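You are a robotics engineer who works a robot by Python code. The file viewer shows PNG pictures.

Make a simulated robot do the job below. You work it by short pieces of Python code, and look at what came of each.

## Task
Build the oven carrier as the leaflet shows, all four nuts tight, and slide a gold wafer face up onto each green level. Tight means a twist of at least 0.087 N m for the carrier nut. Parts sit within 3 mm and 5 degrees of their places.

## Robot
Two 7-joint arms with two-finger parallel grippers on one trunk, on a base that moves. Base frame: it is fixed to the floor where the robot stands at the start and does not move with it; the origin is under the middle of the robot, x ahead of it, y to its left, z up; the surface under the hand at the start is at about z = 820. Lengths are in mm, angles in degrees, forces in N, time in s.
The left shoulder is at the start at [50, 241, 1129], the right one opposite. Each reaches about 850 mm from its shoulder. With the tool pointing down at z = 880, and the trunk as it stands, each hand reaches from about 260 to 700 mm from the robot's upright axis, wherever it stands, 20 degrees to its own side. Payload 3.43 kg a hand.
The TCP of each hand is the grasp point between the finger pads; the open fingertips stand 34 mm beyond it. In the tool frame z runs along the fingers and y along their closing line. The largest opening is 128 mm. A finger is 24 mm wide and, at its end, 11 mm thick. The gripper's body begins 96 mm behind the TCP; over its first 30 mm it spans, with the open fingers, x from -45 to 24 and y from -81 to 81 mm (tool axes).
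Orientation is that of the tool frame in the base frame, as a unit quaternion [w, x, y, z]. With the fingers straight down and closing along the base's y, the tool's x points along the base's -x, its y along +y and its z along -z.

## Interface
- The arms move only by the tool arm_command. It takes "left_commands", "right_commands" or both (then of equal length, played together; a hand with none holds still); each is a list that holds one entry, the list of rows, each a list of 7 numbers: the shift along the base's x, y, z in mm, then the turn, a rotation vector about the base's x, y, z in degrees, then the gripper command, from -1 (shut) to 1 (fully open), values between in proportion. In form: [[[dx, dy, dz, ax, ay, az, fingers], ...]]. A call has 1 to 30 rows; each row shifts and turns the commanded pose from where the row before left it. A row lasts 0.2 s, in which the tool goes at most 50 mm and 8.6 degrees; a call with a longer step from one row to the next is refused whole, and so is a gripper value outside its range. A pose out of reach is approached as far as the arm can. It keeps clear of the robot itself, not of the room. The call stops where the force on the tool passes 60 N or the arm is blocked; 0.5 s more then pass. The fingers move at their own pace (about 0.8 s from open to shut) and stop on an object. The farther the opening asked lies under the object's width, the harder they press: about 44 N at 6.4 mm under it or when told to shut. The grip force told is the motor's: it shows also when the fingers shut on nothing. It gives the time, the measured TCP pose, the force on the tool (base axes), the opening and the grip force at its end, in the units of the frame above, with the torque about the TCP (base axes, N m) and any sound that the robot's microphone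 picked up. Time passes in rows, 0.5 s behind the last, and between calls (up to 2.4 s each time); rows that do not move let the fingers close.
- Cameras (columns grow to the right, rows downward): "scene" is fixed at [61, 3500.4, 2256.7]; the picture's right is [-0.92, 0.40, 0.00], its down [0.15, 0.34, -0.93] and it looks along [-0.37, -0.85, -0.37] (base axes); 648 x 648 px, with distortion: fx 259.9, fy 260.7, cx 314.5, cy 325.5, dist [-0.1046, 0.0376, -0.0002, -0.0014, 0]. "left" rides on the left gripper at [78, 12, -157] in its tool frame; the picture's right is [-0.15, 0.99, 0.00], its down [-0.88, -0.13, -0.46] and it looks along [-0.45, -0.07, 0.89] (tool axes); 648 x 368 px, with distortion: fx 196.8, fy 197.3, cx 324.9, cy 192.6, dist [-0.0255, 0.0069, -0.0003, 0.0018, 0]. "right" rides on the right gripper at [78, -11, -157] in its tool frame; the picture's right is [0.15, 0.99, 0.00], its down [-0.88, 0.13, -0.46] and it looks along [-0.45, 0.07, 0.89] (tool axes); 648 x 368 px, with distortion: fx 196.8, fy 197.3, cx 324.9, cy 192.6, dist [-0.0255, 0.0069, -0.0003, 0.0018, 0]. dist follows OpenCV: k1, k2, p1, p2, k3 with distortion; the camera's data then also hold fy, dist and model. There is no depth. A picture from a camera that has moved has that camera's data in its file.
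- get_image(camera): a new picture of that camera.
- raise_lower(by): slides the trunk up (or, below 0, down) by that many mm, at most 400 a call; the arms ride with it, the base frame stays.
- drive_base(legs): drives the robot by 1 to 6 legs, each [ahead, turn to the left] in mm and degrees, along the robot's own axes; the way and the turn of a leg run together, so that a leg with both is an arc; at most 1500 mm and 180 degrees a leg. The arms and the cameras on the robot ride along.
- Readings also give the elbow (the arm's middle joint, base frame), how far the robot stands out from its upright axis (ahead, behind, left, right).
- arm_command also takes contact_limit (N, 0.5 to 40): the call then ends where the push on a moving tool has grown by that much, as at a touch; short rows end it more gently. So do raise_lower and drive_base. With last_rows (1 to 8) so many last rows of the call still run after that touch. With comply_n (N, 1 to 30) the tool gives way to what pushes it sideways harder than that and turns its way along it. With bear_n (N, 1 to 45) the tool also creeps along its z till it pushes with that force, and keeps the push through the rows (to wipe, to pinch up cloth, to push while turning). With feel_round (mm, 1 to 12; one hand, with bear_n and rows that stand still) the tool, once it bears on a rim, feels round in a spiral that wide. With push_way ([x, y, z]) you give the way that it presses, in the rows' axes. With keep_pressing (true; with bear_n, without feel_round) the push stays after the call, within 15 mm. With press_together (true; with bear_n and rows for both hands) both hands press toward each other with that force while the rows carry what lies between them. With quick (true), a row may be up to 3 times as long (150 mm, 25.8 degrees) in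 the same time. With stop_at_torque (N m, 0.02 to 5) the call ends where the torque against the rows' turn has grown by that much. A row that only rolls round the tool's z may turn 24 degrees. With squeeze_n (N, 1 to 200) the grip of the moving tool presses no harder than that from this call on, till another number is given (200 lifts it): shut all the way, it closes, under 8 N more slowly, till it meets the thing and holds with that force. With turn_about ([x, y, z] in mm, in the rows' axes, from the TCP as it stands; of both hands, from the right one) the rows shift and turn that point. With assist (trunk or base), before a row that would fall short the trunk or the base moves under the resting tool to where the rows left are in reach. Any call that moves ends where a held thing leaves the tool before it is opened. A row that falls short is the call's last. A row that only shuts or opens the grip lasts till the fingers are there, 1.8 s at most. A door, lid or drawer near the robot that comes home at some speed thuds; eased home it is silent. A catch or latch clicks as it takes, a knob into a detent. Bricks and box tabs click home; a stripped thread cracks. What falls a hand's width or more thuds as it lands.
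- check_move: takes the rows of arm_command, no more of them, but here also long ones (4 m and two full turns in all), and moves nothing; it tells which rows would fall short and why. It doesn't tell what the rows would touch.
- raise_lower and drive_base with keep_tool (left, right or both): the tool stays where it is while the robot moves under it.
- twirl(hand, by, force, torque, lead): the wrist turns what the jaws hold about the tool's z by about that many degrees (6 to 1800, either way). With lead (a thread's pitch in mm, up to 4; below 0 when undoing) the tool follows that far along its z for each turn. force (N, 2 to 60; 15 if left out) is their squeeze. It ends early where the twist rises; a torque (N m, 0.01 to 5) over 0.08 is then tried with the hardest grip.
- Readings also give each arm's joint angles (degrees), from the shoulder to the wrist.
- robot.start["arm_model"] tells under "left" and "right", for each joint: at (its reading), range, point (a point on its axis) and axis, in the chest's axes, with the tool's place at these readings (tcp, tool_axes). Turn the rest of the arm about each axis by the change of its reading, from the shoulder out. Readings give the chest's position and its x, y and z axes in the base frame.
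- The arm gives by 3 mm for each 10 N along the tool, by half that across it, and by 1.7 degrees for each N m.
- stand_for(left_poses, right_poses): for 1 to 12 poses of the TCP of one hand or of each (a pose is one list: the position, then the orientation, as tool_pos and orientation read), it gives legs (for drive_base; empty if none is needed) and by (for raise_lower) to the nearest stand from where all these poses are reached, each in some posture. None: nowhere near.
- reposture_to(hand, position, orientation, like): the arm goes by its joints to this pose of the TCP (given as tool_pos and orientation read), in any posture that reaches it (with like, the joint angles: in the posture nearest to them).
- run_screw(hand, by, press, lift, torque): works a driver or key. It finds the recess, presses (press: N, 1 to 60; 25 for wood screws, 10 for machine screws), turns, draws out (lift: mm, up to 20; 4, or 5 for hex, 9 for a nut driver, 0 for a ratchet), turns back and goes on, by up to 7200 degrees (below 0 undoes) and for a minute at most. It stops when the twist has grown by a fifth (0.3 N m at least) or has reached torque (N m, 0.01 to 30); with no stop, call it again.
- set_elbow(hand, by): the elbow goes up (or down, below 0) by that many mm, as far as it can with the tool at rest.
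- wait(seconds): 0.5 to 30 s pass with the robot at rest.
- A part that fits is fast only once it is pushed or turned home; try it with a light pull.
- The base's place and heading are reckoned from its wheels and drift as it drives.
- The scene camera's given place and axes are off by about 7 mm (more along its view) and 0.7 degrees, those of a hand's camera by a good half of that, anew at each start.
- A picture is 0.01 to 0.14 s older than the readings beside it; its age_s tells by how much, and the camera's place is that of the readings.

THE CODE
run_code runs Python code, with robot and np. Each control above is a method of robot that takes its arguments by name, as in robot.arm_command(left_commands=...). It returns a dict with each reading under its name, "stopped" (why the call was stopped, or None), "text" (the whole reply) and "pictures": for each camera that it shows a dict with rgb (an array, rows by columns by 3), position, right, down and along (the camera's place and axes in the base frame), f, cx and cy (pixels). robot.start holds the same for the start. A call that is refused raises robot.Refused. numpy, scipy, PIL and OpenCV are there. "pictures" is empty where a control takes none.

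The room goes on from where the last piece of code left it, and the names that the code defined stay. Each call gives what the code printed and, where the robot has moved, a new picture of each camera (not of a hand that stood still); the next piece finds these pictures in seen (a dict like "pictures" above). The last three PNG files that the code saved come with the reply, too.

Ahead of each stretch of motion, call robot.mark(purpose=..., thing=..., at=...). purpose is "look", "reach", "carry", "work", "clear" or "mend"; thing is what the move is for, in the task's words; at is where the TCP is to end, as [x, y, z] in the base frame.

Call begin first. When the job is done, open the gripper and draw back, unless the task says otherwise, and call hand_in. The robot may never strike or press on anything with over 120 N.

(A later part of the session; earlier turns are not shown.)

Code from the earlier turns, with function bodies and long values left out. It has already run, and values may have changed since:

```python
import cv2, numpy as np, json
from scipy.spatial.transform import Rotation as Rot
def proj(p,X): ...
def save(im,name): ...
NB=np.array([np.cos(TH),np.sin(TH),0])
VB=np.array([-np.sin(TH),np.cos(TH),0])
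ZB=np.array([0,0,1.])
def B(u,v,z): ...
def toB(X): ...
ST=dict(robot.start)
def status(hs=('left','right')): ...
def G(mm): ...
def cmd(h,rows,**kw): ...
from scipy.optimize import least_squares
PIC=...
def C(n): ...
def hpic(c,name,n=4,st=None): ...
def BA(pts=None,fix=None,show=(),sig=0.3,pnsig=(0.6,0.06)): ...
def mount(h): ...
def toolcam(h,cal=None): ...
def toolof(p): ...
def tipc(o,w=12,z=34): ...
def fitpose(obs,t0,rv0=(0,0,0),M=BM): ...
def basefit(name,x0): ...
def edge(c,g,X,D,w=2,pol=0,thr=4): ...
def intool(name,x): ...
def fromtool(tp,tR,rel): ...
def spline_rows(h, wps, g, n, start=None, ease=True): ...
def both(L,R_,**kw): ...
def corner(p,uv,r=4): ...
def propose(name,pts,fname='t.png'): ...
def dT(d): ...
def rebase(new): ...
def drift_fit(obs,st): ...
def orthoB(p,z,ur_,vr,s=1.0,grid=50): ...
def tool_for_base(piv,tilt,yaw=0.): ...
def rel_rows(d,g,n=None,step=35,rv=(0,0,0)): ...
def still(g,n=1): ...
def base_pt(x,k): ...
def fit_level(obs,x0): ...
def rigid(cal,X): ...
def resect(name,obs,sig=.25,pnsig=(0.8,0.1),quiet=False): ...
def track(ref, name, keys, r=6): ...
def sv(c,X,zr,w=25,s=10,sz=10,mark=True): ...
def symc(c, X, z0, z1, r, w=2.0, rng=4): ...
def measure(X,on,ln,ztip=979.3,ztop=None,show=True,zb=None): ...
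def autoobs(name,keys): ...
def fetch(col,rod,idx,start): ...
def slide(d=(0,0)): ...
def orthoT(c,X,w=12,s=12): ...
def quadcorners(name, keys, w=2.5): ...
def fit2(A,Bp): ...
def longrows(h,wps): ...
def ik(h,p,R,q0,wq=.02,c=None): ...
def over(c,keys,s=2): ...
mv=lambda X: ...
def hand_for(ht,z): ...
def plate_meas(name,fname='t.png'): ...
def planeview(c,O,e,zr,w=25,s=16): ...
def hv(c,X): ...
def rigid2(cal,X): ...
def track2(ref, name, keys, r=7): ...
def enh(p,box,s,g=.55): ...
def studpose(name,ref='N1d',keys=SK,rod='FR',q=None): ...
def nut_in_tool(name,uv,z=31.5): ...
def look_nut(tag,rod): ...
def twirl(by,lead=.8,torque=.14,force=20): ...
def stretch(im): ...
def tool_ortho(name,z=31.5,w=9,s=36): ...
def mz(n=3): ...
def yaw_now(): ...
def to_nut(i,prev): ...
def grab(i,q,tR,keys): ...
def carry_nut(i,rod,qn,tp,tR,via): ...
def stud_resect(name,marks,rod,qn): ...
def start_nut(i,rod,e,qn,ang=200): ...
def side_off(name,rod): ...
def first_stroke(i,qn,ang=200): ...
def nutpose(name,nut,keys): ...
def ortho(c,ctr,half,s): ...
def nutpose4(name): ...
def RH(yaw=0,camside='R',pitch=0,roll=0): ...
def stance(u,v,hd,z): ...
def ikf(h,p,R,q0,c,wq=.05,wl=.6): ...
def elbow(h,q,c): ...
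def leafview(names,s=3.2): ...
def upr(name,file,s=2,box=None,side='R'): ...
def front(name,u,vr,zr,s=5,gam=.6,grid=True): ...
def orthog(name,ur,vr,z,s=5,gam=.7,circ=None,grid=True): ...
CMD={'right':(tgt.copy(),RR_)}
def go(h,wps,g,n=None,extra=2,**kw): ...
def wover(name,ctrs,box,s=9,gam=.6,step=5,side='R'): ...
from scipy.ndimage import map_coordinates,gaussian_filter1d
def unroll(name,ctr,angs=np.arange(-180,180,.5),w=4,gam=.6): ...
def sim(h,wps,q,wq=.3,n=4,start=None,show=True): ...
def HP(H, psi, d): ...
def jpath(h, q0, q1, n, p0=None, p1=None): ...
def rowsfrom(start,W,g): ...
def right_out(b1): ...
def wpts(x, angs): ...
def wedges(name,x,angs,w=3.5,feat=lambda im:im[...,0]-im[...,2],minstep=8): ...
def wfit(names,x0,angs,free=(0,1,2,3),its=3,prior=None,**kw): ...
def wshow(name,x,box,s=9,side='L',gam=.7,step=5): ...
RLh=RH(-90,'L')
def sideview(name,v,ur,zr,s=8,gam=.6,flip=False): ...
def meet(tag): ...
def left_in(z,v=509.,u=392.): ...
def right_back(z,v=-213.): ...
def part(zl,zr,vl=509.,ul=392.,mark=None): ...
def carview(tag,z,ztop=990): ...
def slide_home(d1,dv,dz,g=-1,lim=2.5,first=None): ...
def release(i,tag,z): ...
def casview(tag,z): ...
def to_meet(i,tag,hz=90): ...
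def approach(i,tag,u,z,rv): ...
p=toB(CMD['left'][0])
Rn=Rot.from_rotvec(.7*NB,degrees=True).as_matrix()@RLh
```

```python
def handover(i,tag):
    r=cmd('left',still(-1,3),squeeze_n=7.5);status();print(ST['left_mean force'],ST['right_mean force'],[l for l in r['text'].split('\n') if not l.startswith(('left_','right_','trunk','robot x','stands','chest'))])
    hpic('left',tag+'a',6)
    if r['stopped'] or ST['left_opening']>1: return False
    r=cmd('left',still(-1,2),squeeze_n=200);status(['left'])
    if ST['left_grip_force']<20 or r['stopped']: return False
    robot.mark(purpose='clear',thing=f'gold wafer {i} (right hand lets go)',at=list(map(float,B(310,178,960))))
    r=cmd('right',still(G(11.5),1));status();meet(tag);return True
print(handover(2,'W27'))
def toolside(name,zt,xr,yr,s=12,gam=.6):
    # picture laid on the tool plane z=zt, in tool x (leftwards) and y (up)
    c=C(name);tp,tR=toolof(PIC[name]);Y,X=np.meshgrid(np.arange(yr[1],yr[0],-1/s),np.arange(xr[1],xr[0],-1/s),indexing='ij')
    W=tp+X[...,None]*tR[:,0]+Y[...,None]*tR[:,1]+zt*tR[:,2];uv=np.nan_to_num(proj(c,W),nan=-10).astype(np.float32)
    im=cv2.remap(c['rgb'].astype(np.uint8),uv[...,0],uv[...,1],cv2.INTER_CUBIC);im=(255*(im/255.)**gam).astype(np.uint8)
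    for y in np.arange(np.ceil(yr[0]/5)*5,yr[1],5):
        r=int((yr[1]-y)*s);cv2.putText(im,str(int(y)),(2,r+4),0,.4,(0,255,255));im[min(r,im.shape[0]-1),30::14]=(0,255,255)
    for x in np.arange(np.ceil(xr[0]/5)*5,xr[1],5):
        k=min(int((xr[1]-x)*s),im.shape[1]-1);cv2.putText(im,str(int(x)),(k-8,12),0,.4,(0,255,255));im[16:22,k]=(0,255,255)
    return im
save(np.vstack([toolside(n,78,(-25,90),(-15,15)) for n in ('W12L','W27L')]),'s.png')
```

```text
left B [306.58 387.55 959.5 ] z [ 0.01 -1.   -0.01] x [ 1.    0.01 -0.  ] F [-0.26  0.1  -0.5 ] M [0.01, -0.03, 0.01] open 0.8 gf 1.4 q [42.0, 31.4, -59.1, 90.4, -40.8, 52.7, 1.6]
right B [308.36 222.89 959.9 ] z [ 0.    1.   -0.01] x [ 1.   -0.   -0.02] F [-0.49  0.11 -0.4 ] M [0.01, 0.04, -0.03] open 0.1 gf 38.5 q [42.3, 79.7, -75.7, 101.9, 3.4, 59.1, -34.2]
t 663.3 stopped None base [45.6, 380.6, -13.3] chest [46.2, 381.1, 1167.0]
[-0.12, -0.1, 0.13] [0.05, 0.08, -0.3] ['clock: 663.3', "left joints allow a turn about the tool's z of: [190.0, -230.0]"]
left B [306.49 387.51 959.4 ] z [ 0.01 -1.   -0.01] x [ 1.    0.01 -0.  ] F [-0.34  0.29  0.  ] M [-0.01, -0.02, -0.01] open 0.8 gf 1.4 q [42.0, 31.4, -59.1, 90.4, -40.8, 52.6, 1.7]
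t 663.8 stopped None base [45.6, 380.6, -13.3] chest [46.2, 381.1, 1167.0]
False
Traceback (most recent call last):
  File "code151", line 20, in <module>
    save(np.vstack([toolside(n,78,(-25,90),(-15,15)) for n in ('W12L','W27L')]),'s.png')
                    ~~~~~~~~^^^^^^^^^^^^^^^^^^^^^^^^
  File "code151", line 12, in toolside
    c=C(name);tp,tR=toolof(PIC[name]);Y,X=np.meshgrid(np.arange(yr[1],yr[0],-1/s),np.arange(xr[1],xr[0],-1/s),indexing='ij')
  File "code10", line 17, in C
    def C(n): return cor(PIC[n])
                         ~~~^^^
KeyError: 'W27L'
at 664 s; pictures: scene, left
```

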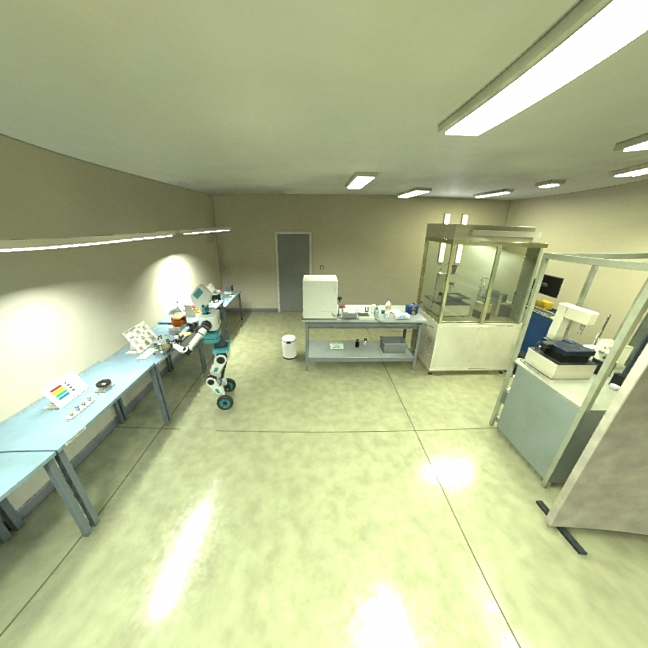

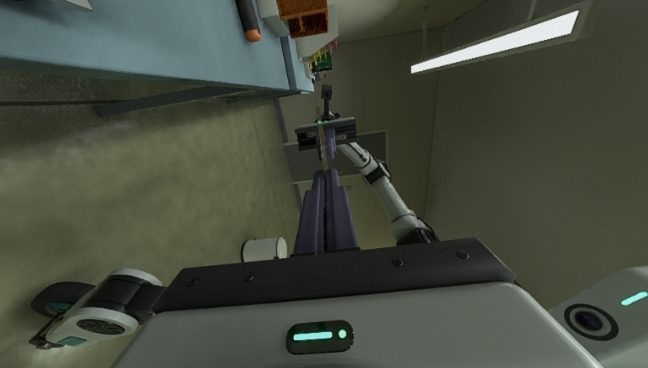

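```python
r=cmd('left',still(-1,6));status(['left'])
meet('W27')
save(np.vstack([toolside(n,78,(-25,90),(-15,15)) for n in ('W12L','W27L')]),'s.png')
```

```text
left B [306.49 387.51 959.5 ] z [ 0.01 -1.   -0.01] x [ 1.    0.01 -0.  ] F [ 0.92  0.4  -0.5 ] M [0.02, -0.01, 0.0] open 0.8 gf 1.1 q [42.0, 31.4, -59.1, 90.4, -40.8, 52.6, 1.7]
t 665.1 stopped None base [45.6, 380.6, -13.3] chest [46.2, 381.1, 1167.0]
[307.61 387.58 960.3 ] [390.15 548.49 972.58] [307.72 221.02 958.88] [387.45  61.48 967.06]
at 665 s; pictures: scene, r.png, s.png
```

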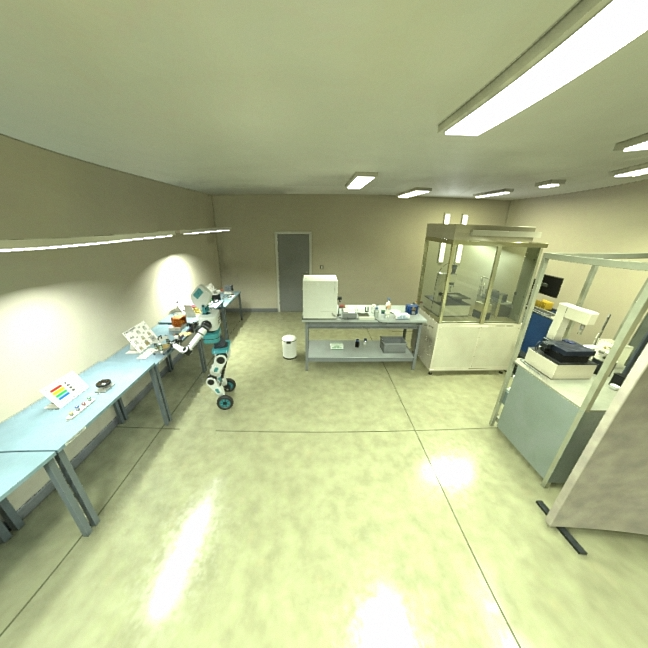

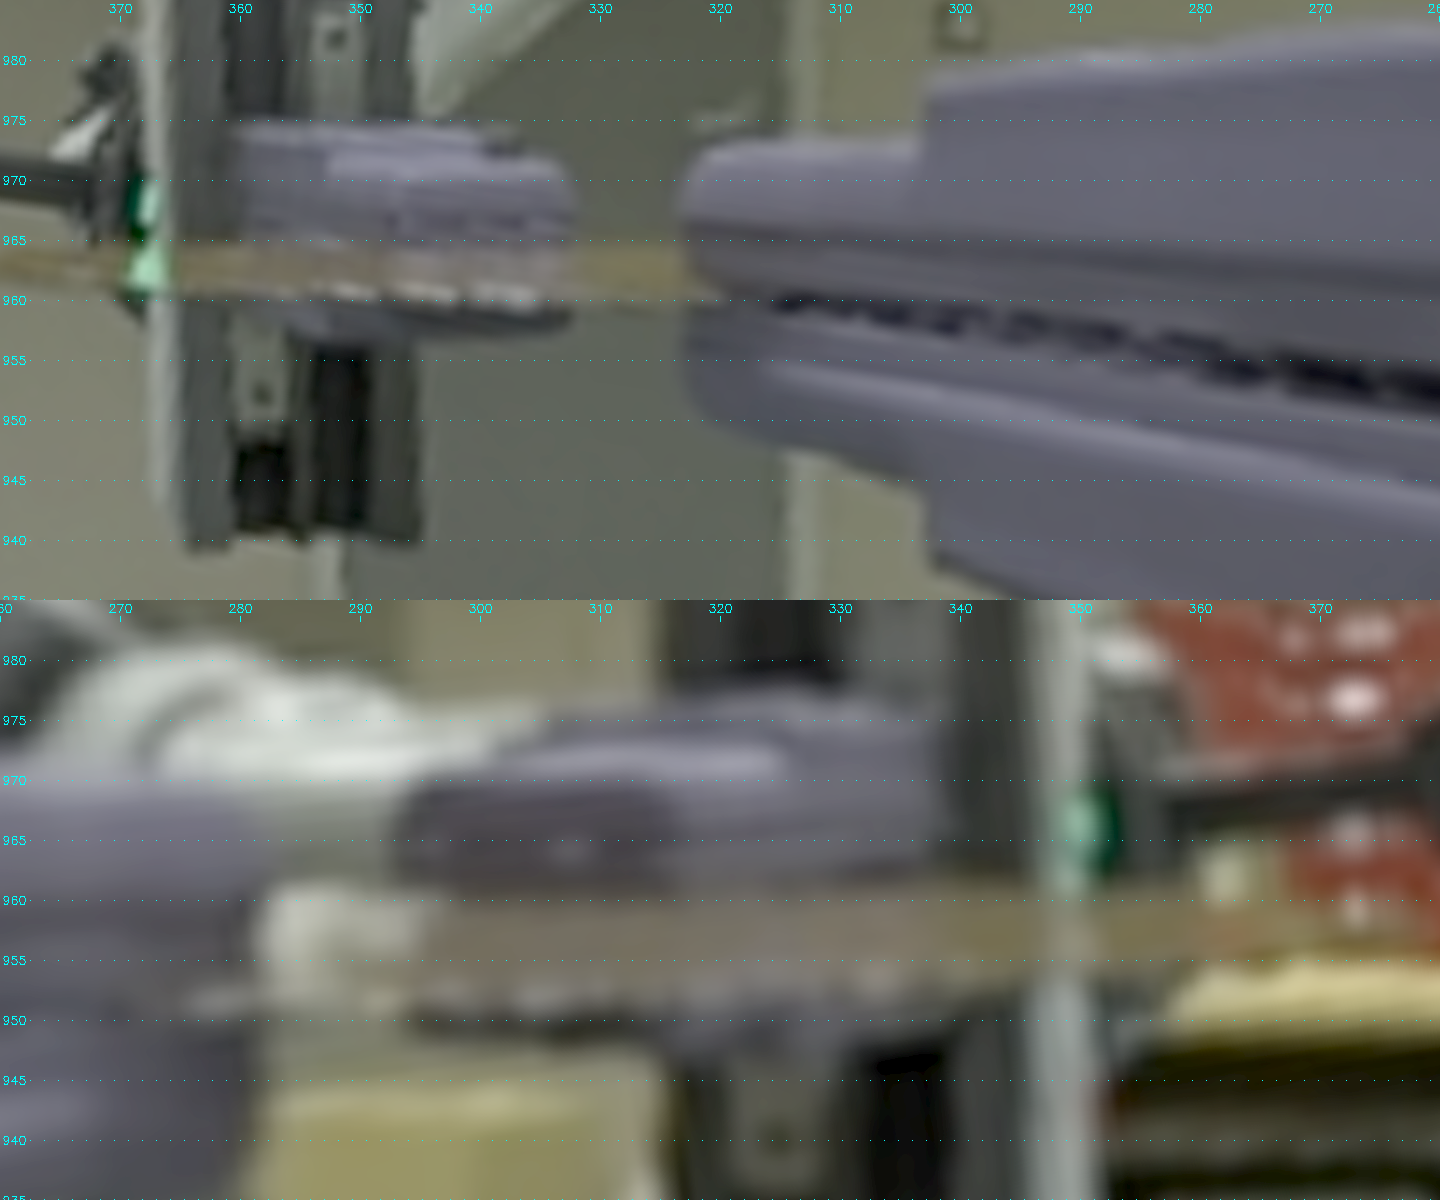

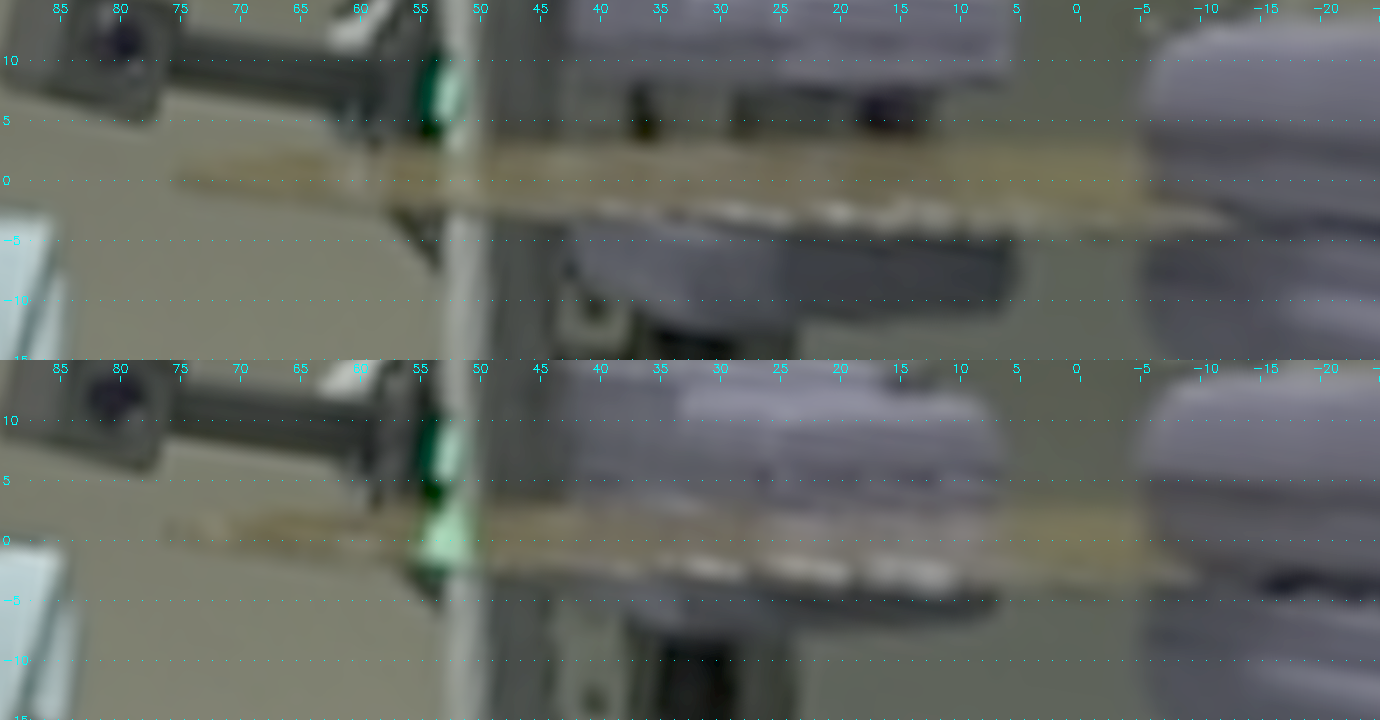

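```python
r=cmd('left',still(G(4.5),1)+still(-1,3),squeeze_n=200);status();print(ST['left_mean force'],ST['right_mean force'],[l for l in r['text'].split('\n') if not l.startswith(('left_','right_','trunk','robot x','stands','chest'))])
if ST['left_grip_force']>20 and not r['stopped']:
    hpic('left','W28a',6)
    robot.mark(purpose='clear',thing='gold wafer 2 (right hand lets go)',at=list(map(float,B(310,178,960))))
    r=cmd('right',still(G(11.5),1));status();meet('W28')
    save(np.vstack([toolside(n,78,(-25,90),(-15,15)) for n in ('W12L','W28L')]),'s.png')
```

```text
left B [306.53 387.42 959.4 ] z [ 0.01 -1.   -0.01] x [1.   0.01 0.  ] F [-0.42  0.47  0.5 ] M [0.0, -0.03, -0.03] open 0.0 gf 39.7 q [42.0, 31.4, -59.1, 90.4, -40.8, 52.6, 1.6]
right B [308.36 222.89 959.9 ] z [ 0.    1.   -0.01] x [ 1.   -0.   -0.02] F [ 0.49 -0.11  0.5 ] M [0.01, 0.04, -0.03] open 0.1 gf 38.1 q [42.3, 79.7, -75.7, 101.9, 3.4, 59.2, -34.2]
t 666.5 stopped None base [45.6, 380.6, -13.3] chest [46.2, 381.1, 1167.0]
[0.02, 0.14, -0.09] [-0.07, -0.17, 0.15] ['clock: 666.5', "left joints allow a turn about the tool's z of: [190.0, -230.0]"]
left B [306.58 387.55 959.4 ] z [ 0.   -1.   -0.01] x [1. 0. 0.] F [-0.06 -0.35 -0.4 ] M [0.03, -0.02, 0.03] open 0.0 gf 39.8 q [42.0, 31.5, -59.1, 90.4, -40.8, 52.6, 1.7]
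right B [308.32 222.98 959.9 ] z [ 0.    1.   -0.01] x [ 1.   -0.   -0.02] F [ 0.11 -0.5  -0.2 ] M [-0.03, -0.01, 0.02] open 12.1 gf 0.1 q [42.3, 79.7, -75.7, 101.9, 3.4, 59.2, -34.2]
t 667.5 stopped None base [45.6, 380.6, -13.3] chest [46.2, 381.1, 1167.0]
[307.61 387.59 960.32] [390.15 548.49 972.79] [307.72 221.02 958.88] [387.45  61.48 967.06]
at 668 s; pictures: scene, right, r.png, s.png
```

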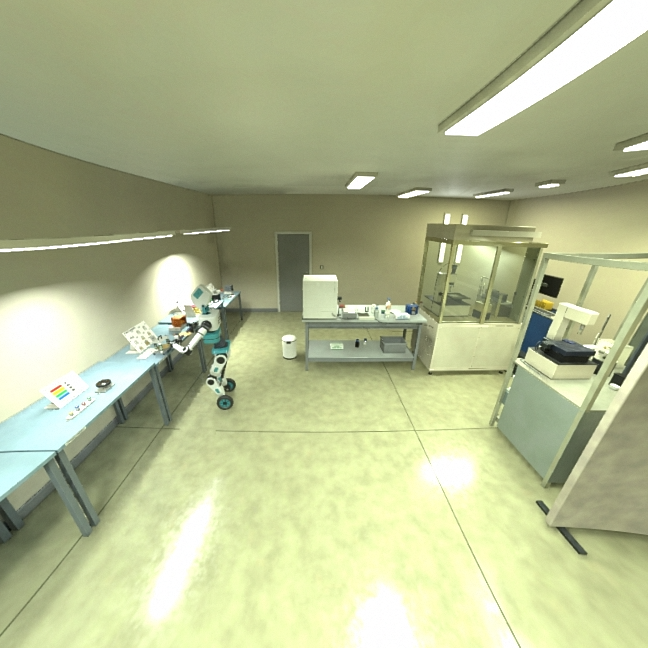

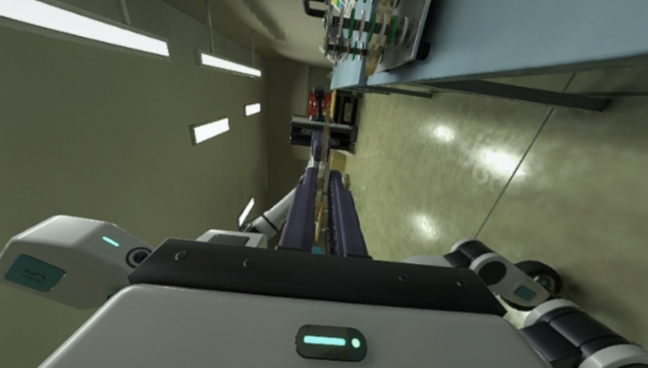

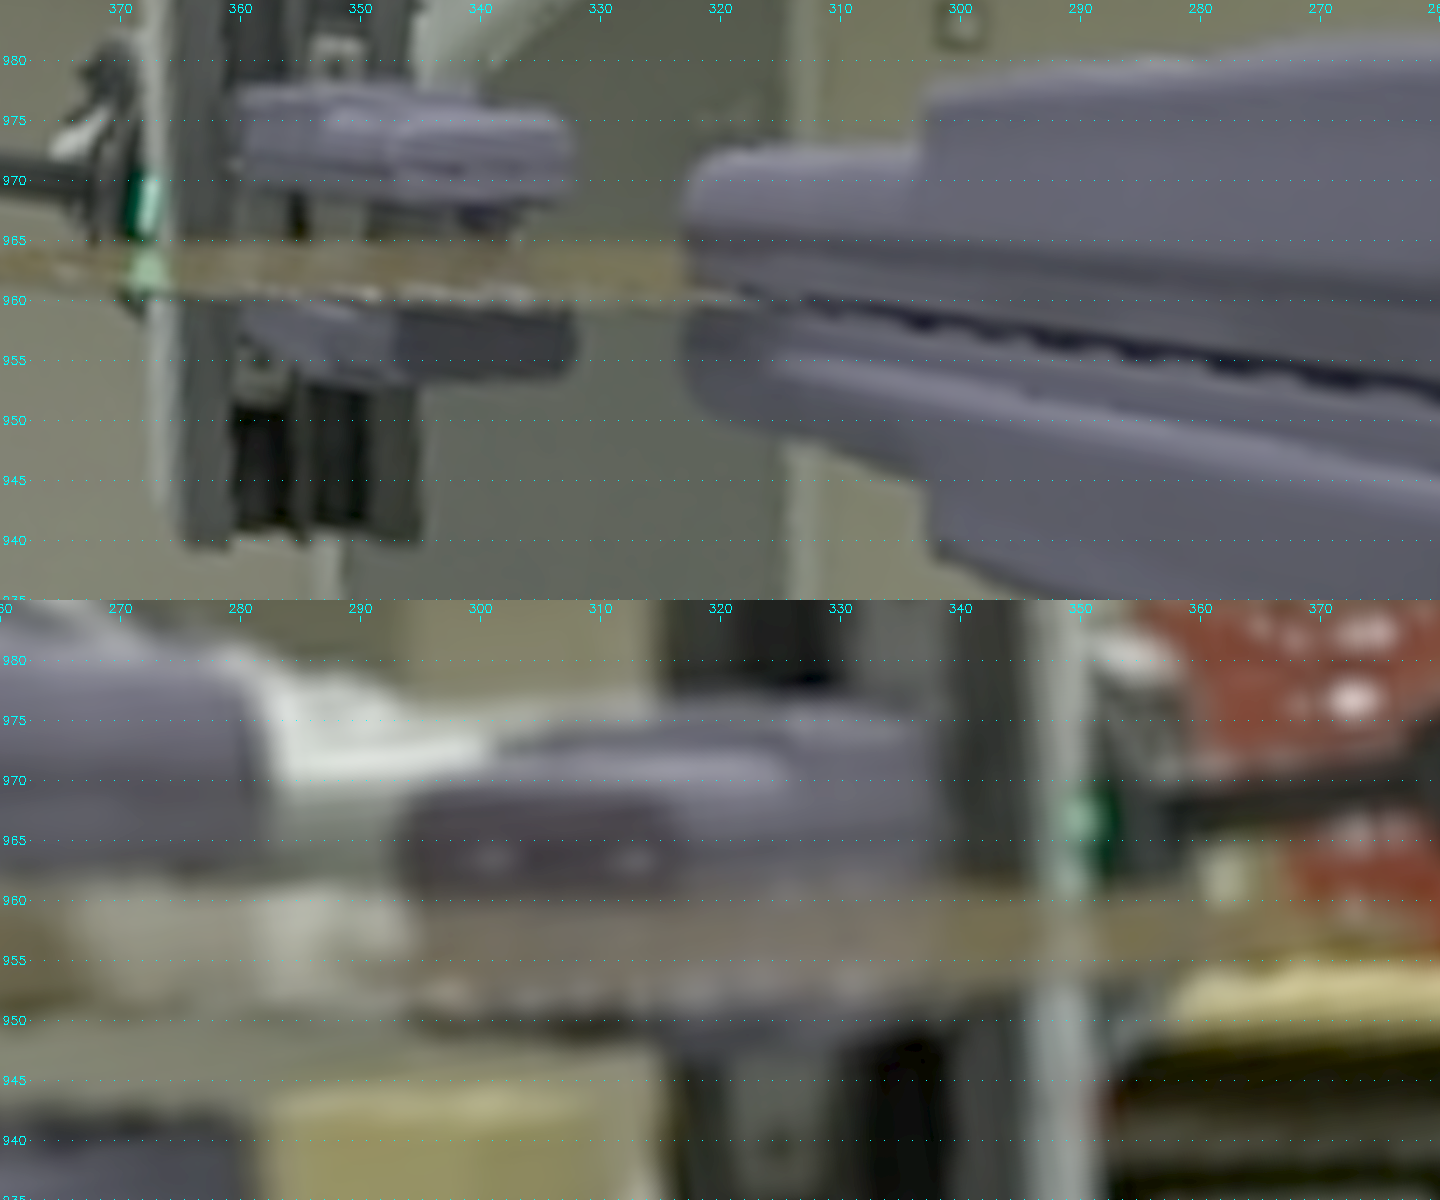

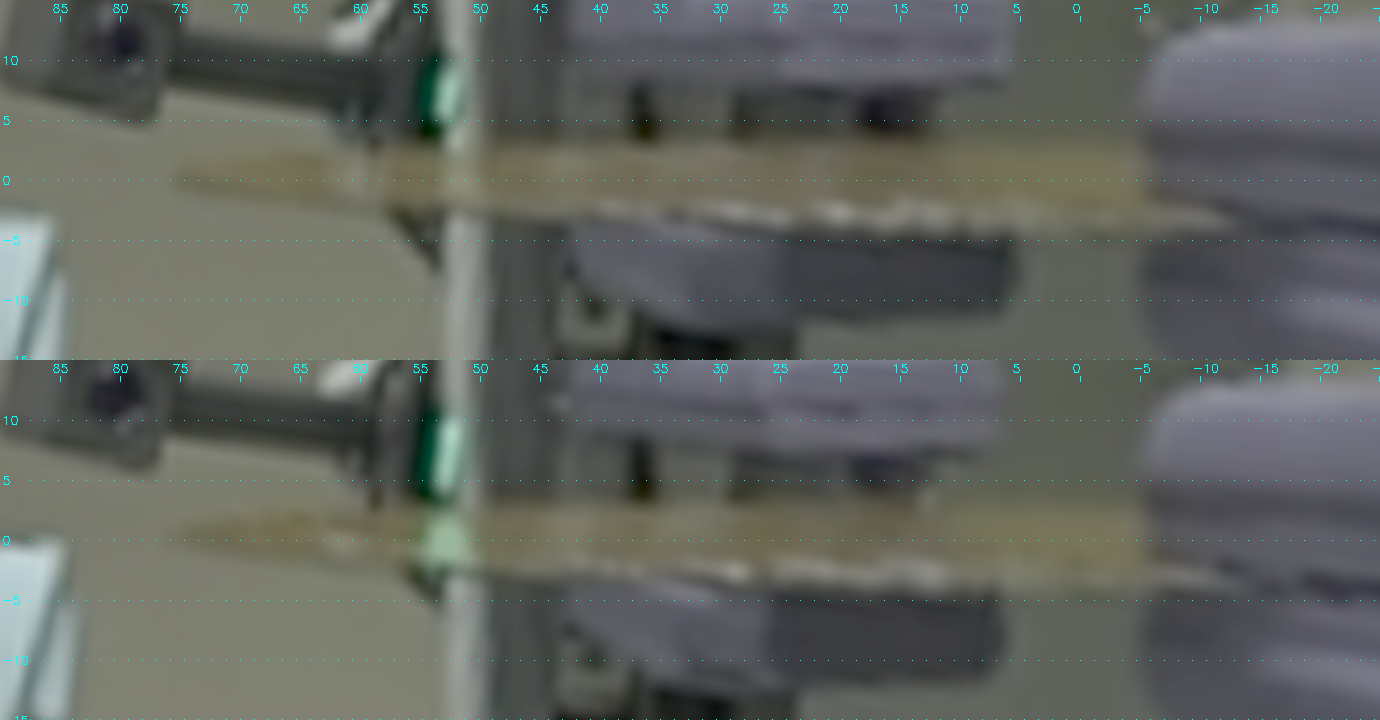

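```python
ok=part(914.5,917.3,508.4,418,mark='gold wafer 2 onto the middle green level')
def colfit(name,zr=(943,949),guess=None):
    # bearings of the four column cores -> camera place in the carrier's frame
    c=C(name);cp=toB(c['position']);R4={'FL':(483.4,590.6),'FR':(485.0,426.4),'RL':(570.5,551.05),'RR':(571.3,467.2)};sl={}
    g=c['rgb'].astype(float);Gn=g[...,1]-(g[...,0]+g[...,2])/2;Y=g.mean(2)
    for k,(u,v) in R4.items():
        u0=u-4.2;dv=np.arange(-16,16.01,.1);pr=0
        zs=np.r_[np.arange(943.5,948.6,1),np.arange(928,933,1)] if zr is None else np.arange(zr[0],zr[1]+.1,.75)
        for z in zs:
            P=proj(c,u0*NB+(v+dv)[:,None]*VB+z*ZB);pr=pr+map_coordinates(Y,P[:,::-1].T,order=1)/len(zs)
        d=gaussian_filter1d(pr,5,order=1);hw=6*np.hypot(1,(v-cp[1])/(u0-cp[0]));n=int(round(hw*10))
        sc=np.array([d[i+n]-d[i-n] for i in range(n,len(d)-n)]);i=np.argmax(sc)+n
        a=i-n-10+np.argmin(d[max(i-n-10,0):i-n+11]);b=i+n-10+np.argmax(d[i+n-10:i+n+11]);vc=v+(dv[a]+dv[b])/2
        sl[k]=(vc-cp[1])/(u0-cp[0])
    def res(x): return np.r_[[(np.arctan((R4[k][1]-x[1])/(R4[k][0]-x[0]))-np.arctan(sl[k])-np.radians(x[2]))*197/.12 for k in R4],x[2]/.12]
    S=least_squares(res,[cp[0]+4,cp[1],0]);tp,tR=toolof(PIC[name]);Z=Rot.from_euler('z',S.x[2],degrees=True).as_matrix()
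    return S,cp,tp,tR,Z
def wafer_in_carrier(name,off,zr=(943,949)):
    S,cp,tp,tR,Z=colfit(name,zr);w=Z@(toB(tp+tR@np.array(off))-cp)+[S.x[0],S.x[1],cp[2]];print(name,'wafer centre in carrier frame',w.round(2),'res',S.fun.round(1));return w
for n in ['W13L','W14L','W15L','W16L','W18L']: wafer_in_carrier(n,(.4,0,77.6),(928,933))
if ok:
    carview('W29L',910);wafer_in_carrier('W29L',(.6,0,80.5),(928,933))
```

```text
30 30 every row is in reach
left B [336.69 507.98 915.  ] z [ 1.  0. -0.] x [-0.  1. -0.] F [-0.41 -0.07  0.7 ] M [0.04, 0.01, 0.03] open 0.0 gf 39.5 q [-7.3, 15.9, -42.5, 119.8, -65.2, -38.0, -22.5]
right B [ 520.62 -213.75  916.4 ] z [ 1.  0. -0.] x [ 0. -1.  0.] F [-0.06 -0.35  0.2 ] M [-0.02, -0.01, 0.01] open 12.1 gf 0.0 q [40.4, 83.4, -86.5, 68.8, 89.5, 45.0, -79.5]
t 674.7 stopped None base [45.6, 380.6, -13.3] chest [45.8, 381.5, 1166.4]
W13L wafer centre in carrier frame [393.49 507.99 886.03] res [-0.1 -0.3 -0.2  0.6  0.2]
W14L wafer centre in carrier frame [456.11 508.85 885.01] res [-0.   0.5  0.6 -1.2 -0.3]
W15L wafer centre in carrier frame [484.06 508.52 883.85] res [ 0.   0.6  0.7 -1.4 -0.4]
W16L wafer centre in carrier frame [501.82 507.25 881.19] res [-0.6  0.4  1.7 -1.3  0.5]
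W18L wafer centre in carrier frame [501.64 507.57 881.03] res [-0.5  0.5  1.7 -1.6  0.2]
[336.51 508.06 915.72] [175.76 591.12 926.66]
W29L wafer centre in carrier frame [421.77 507.73 915.67] res [ 0.4  0.6 -0.2 -1.1 -0.8]
at 675 s; pictures: scene, right, left, r.png
```

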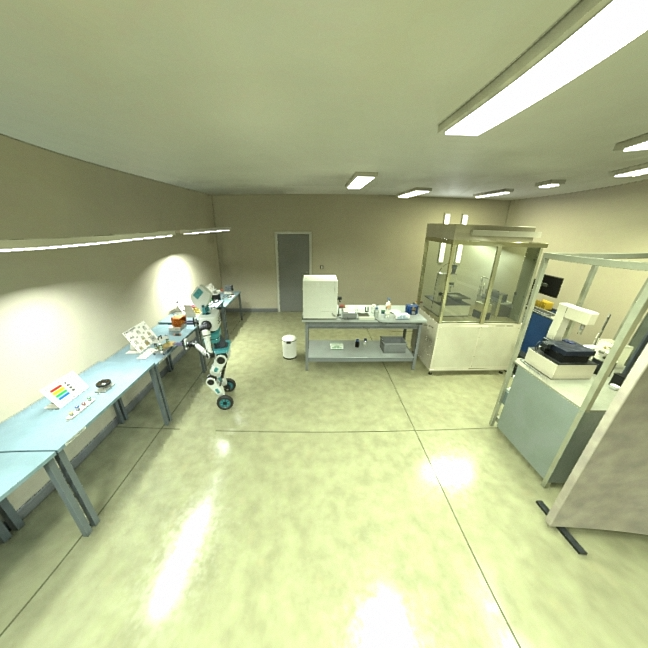

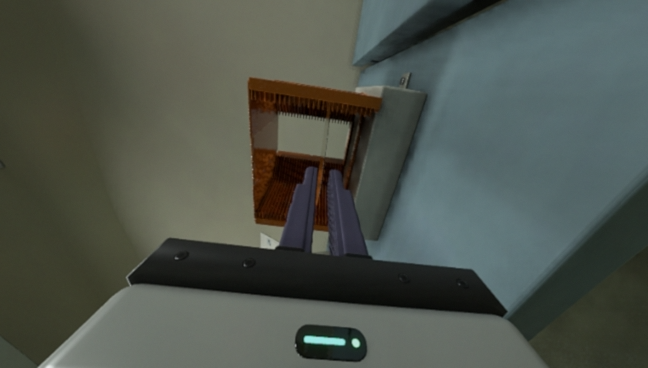

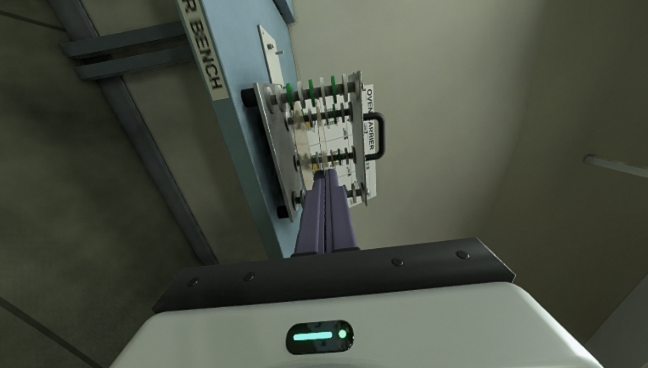

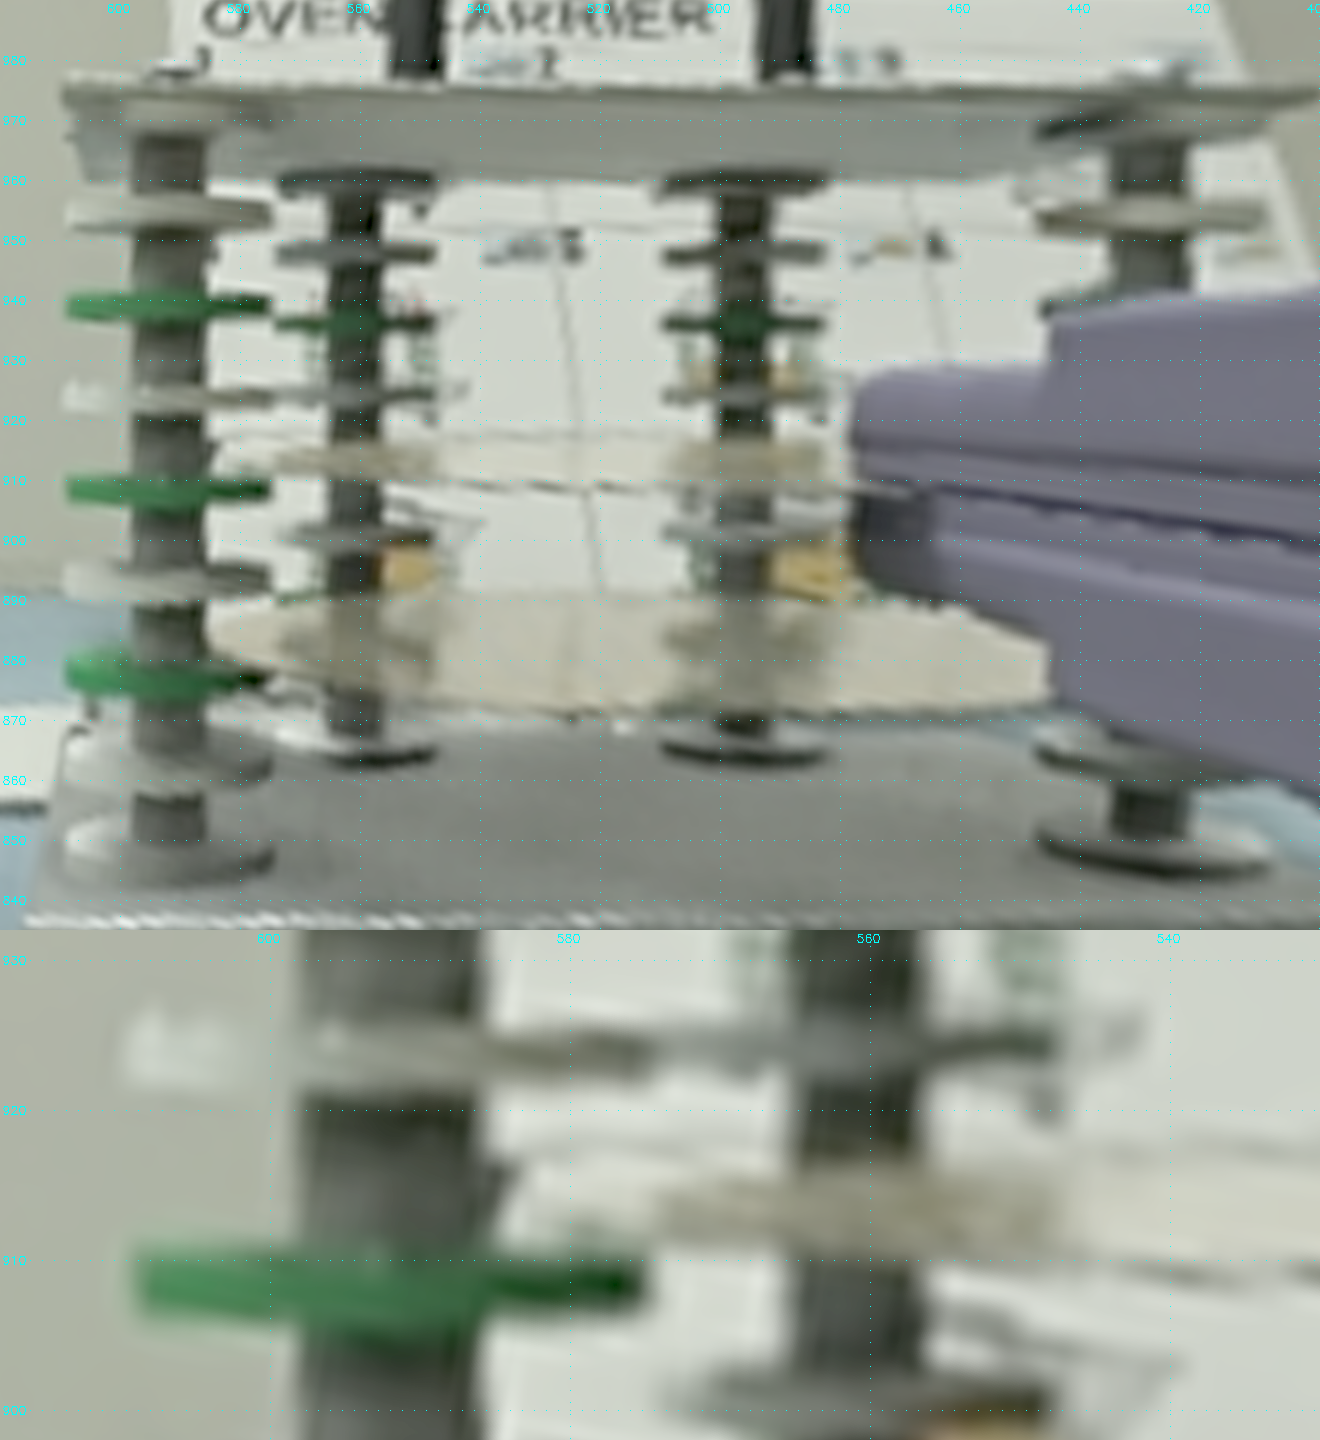

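```python
r=slide_home(75,-.5,-3.9,lim=3);carview('W30L',910);w=wafer_in_carrier('W30L',(.6,0,80.5),(943.5,948))
```

```text
STOPPED stopped in row 29 (left hand): the force on the tool changed by as much as was asked; the commanded pose now lies on the row's line, as far along as the tool got
left B [419.25 507.6  910.  ] z [ 1.  0. -0.] x [-0.  1. -0.] F [-1.27 -0.34 -0.8 ] M [-0.05, 0.06, -0.01] open 0.0 gf 39.6 q [5.4, 10.3, -40.3, 105.9, -58.7, -34.7, -23.5]
t 681.1 stopped stopped in row 29 (left hand): the force on the tool changed by as much as was asked; the commanded pose now lies on the row's line, as far along as the tool got base [45.6, 380.6, -13.3] chest [45.8, 381.5, 1166.4]
went [82.56 -0.38 -5.  ] of 75 +9.8; fast rows 15
[419.55 506.13 910.65] [259.03 589.63 921.56]
W30L wafer centre in carrier frame [503.08 506.92 910.55] res [-0.3  0.2  0.9 -0.8  0.2]
at 681 s; pictures: scene, left, r.png
```

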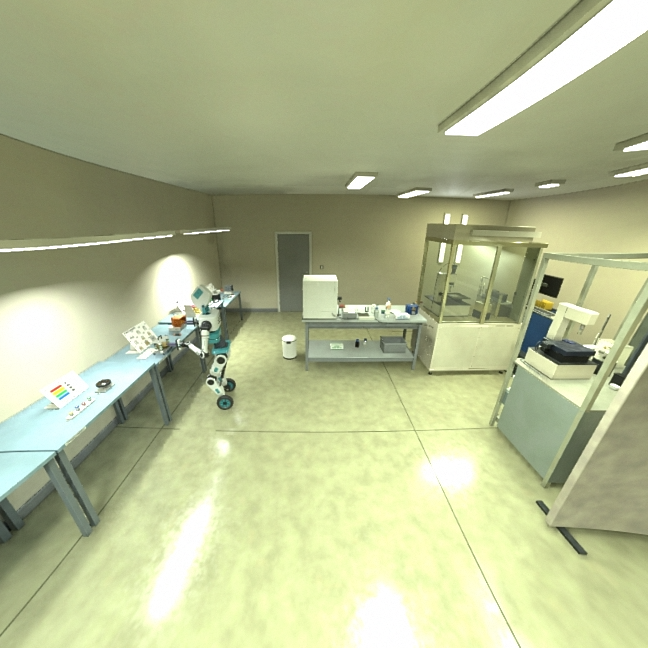

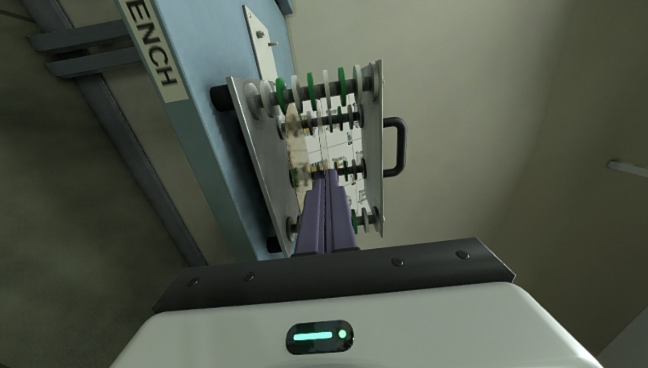

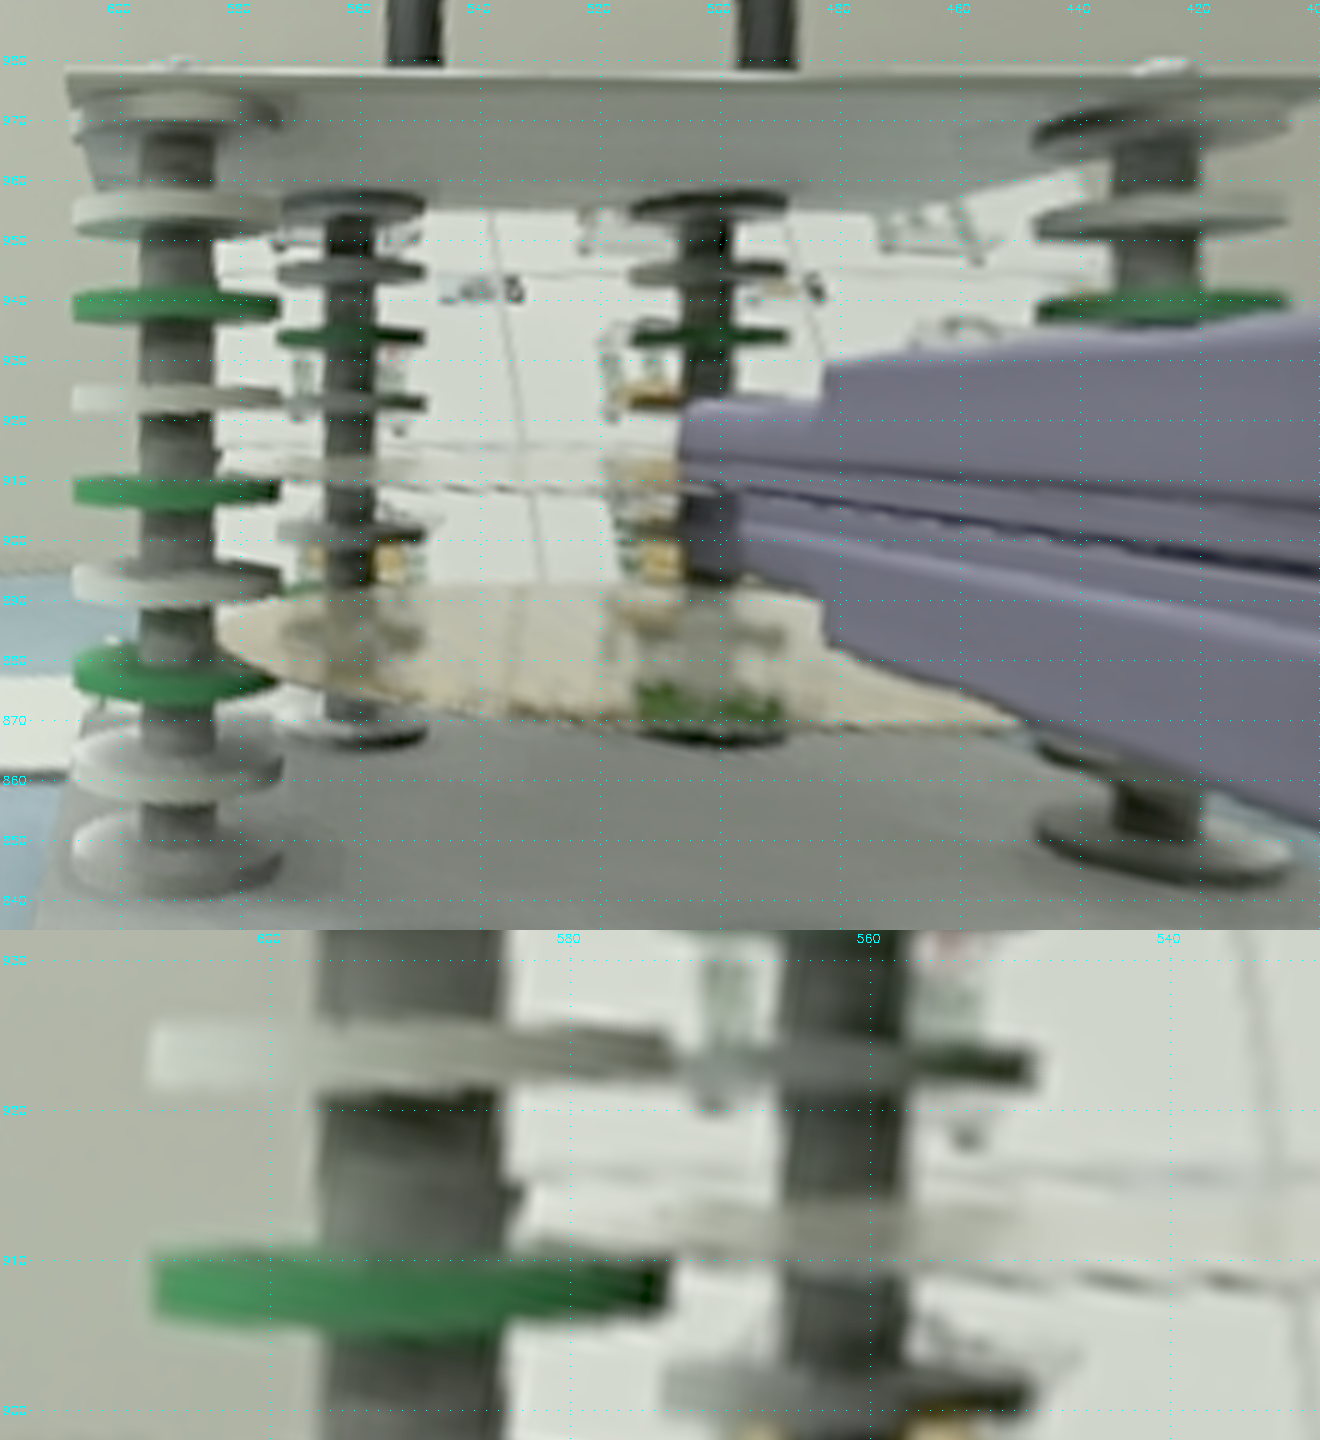

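```python
release(2,'W31L',910)
hpic('right','W31R',12);print(toB(toolof(PIC['W31R'])[0]),toB(C('W31R')['position']))
save(front('W31R',577,(-290,-170),(890,940),12),'s.png')
```

```text
left B [365.33 509.36 909.  ] z [ 1.  0. -0.] x [-0.  1. -0.] F [ 0.48  0.65 -0.1 ] M [0.02, 0.0, -0.01] open 11.8 gf 0.1 q [-3.6, 13.6, -41.1, 114.9, -63.3, -36.0, -22.7]
t 683.6 stopped None base [45.6, 380.6, -13.3] chest [45.8, 381.5, 1166.4]
[365.69 507.54 908.7 ] [205.04 590.81 919.46]
[ 519.   -214.72  916.28] [ 359.91 -295.23  925.6 ]
at 684 s; pictures: scene, left, r.png, s.png
```

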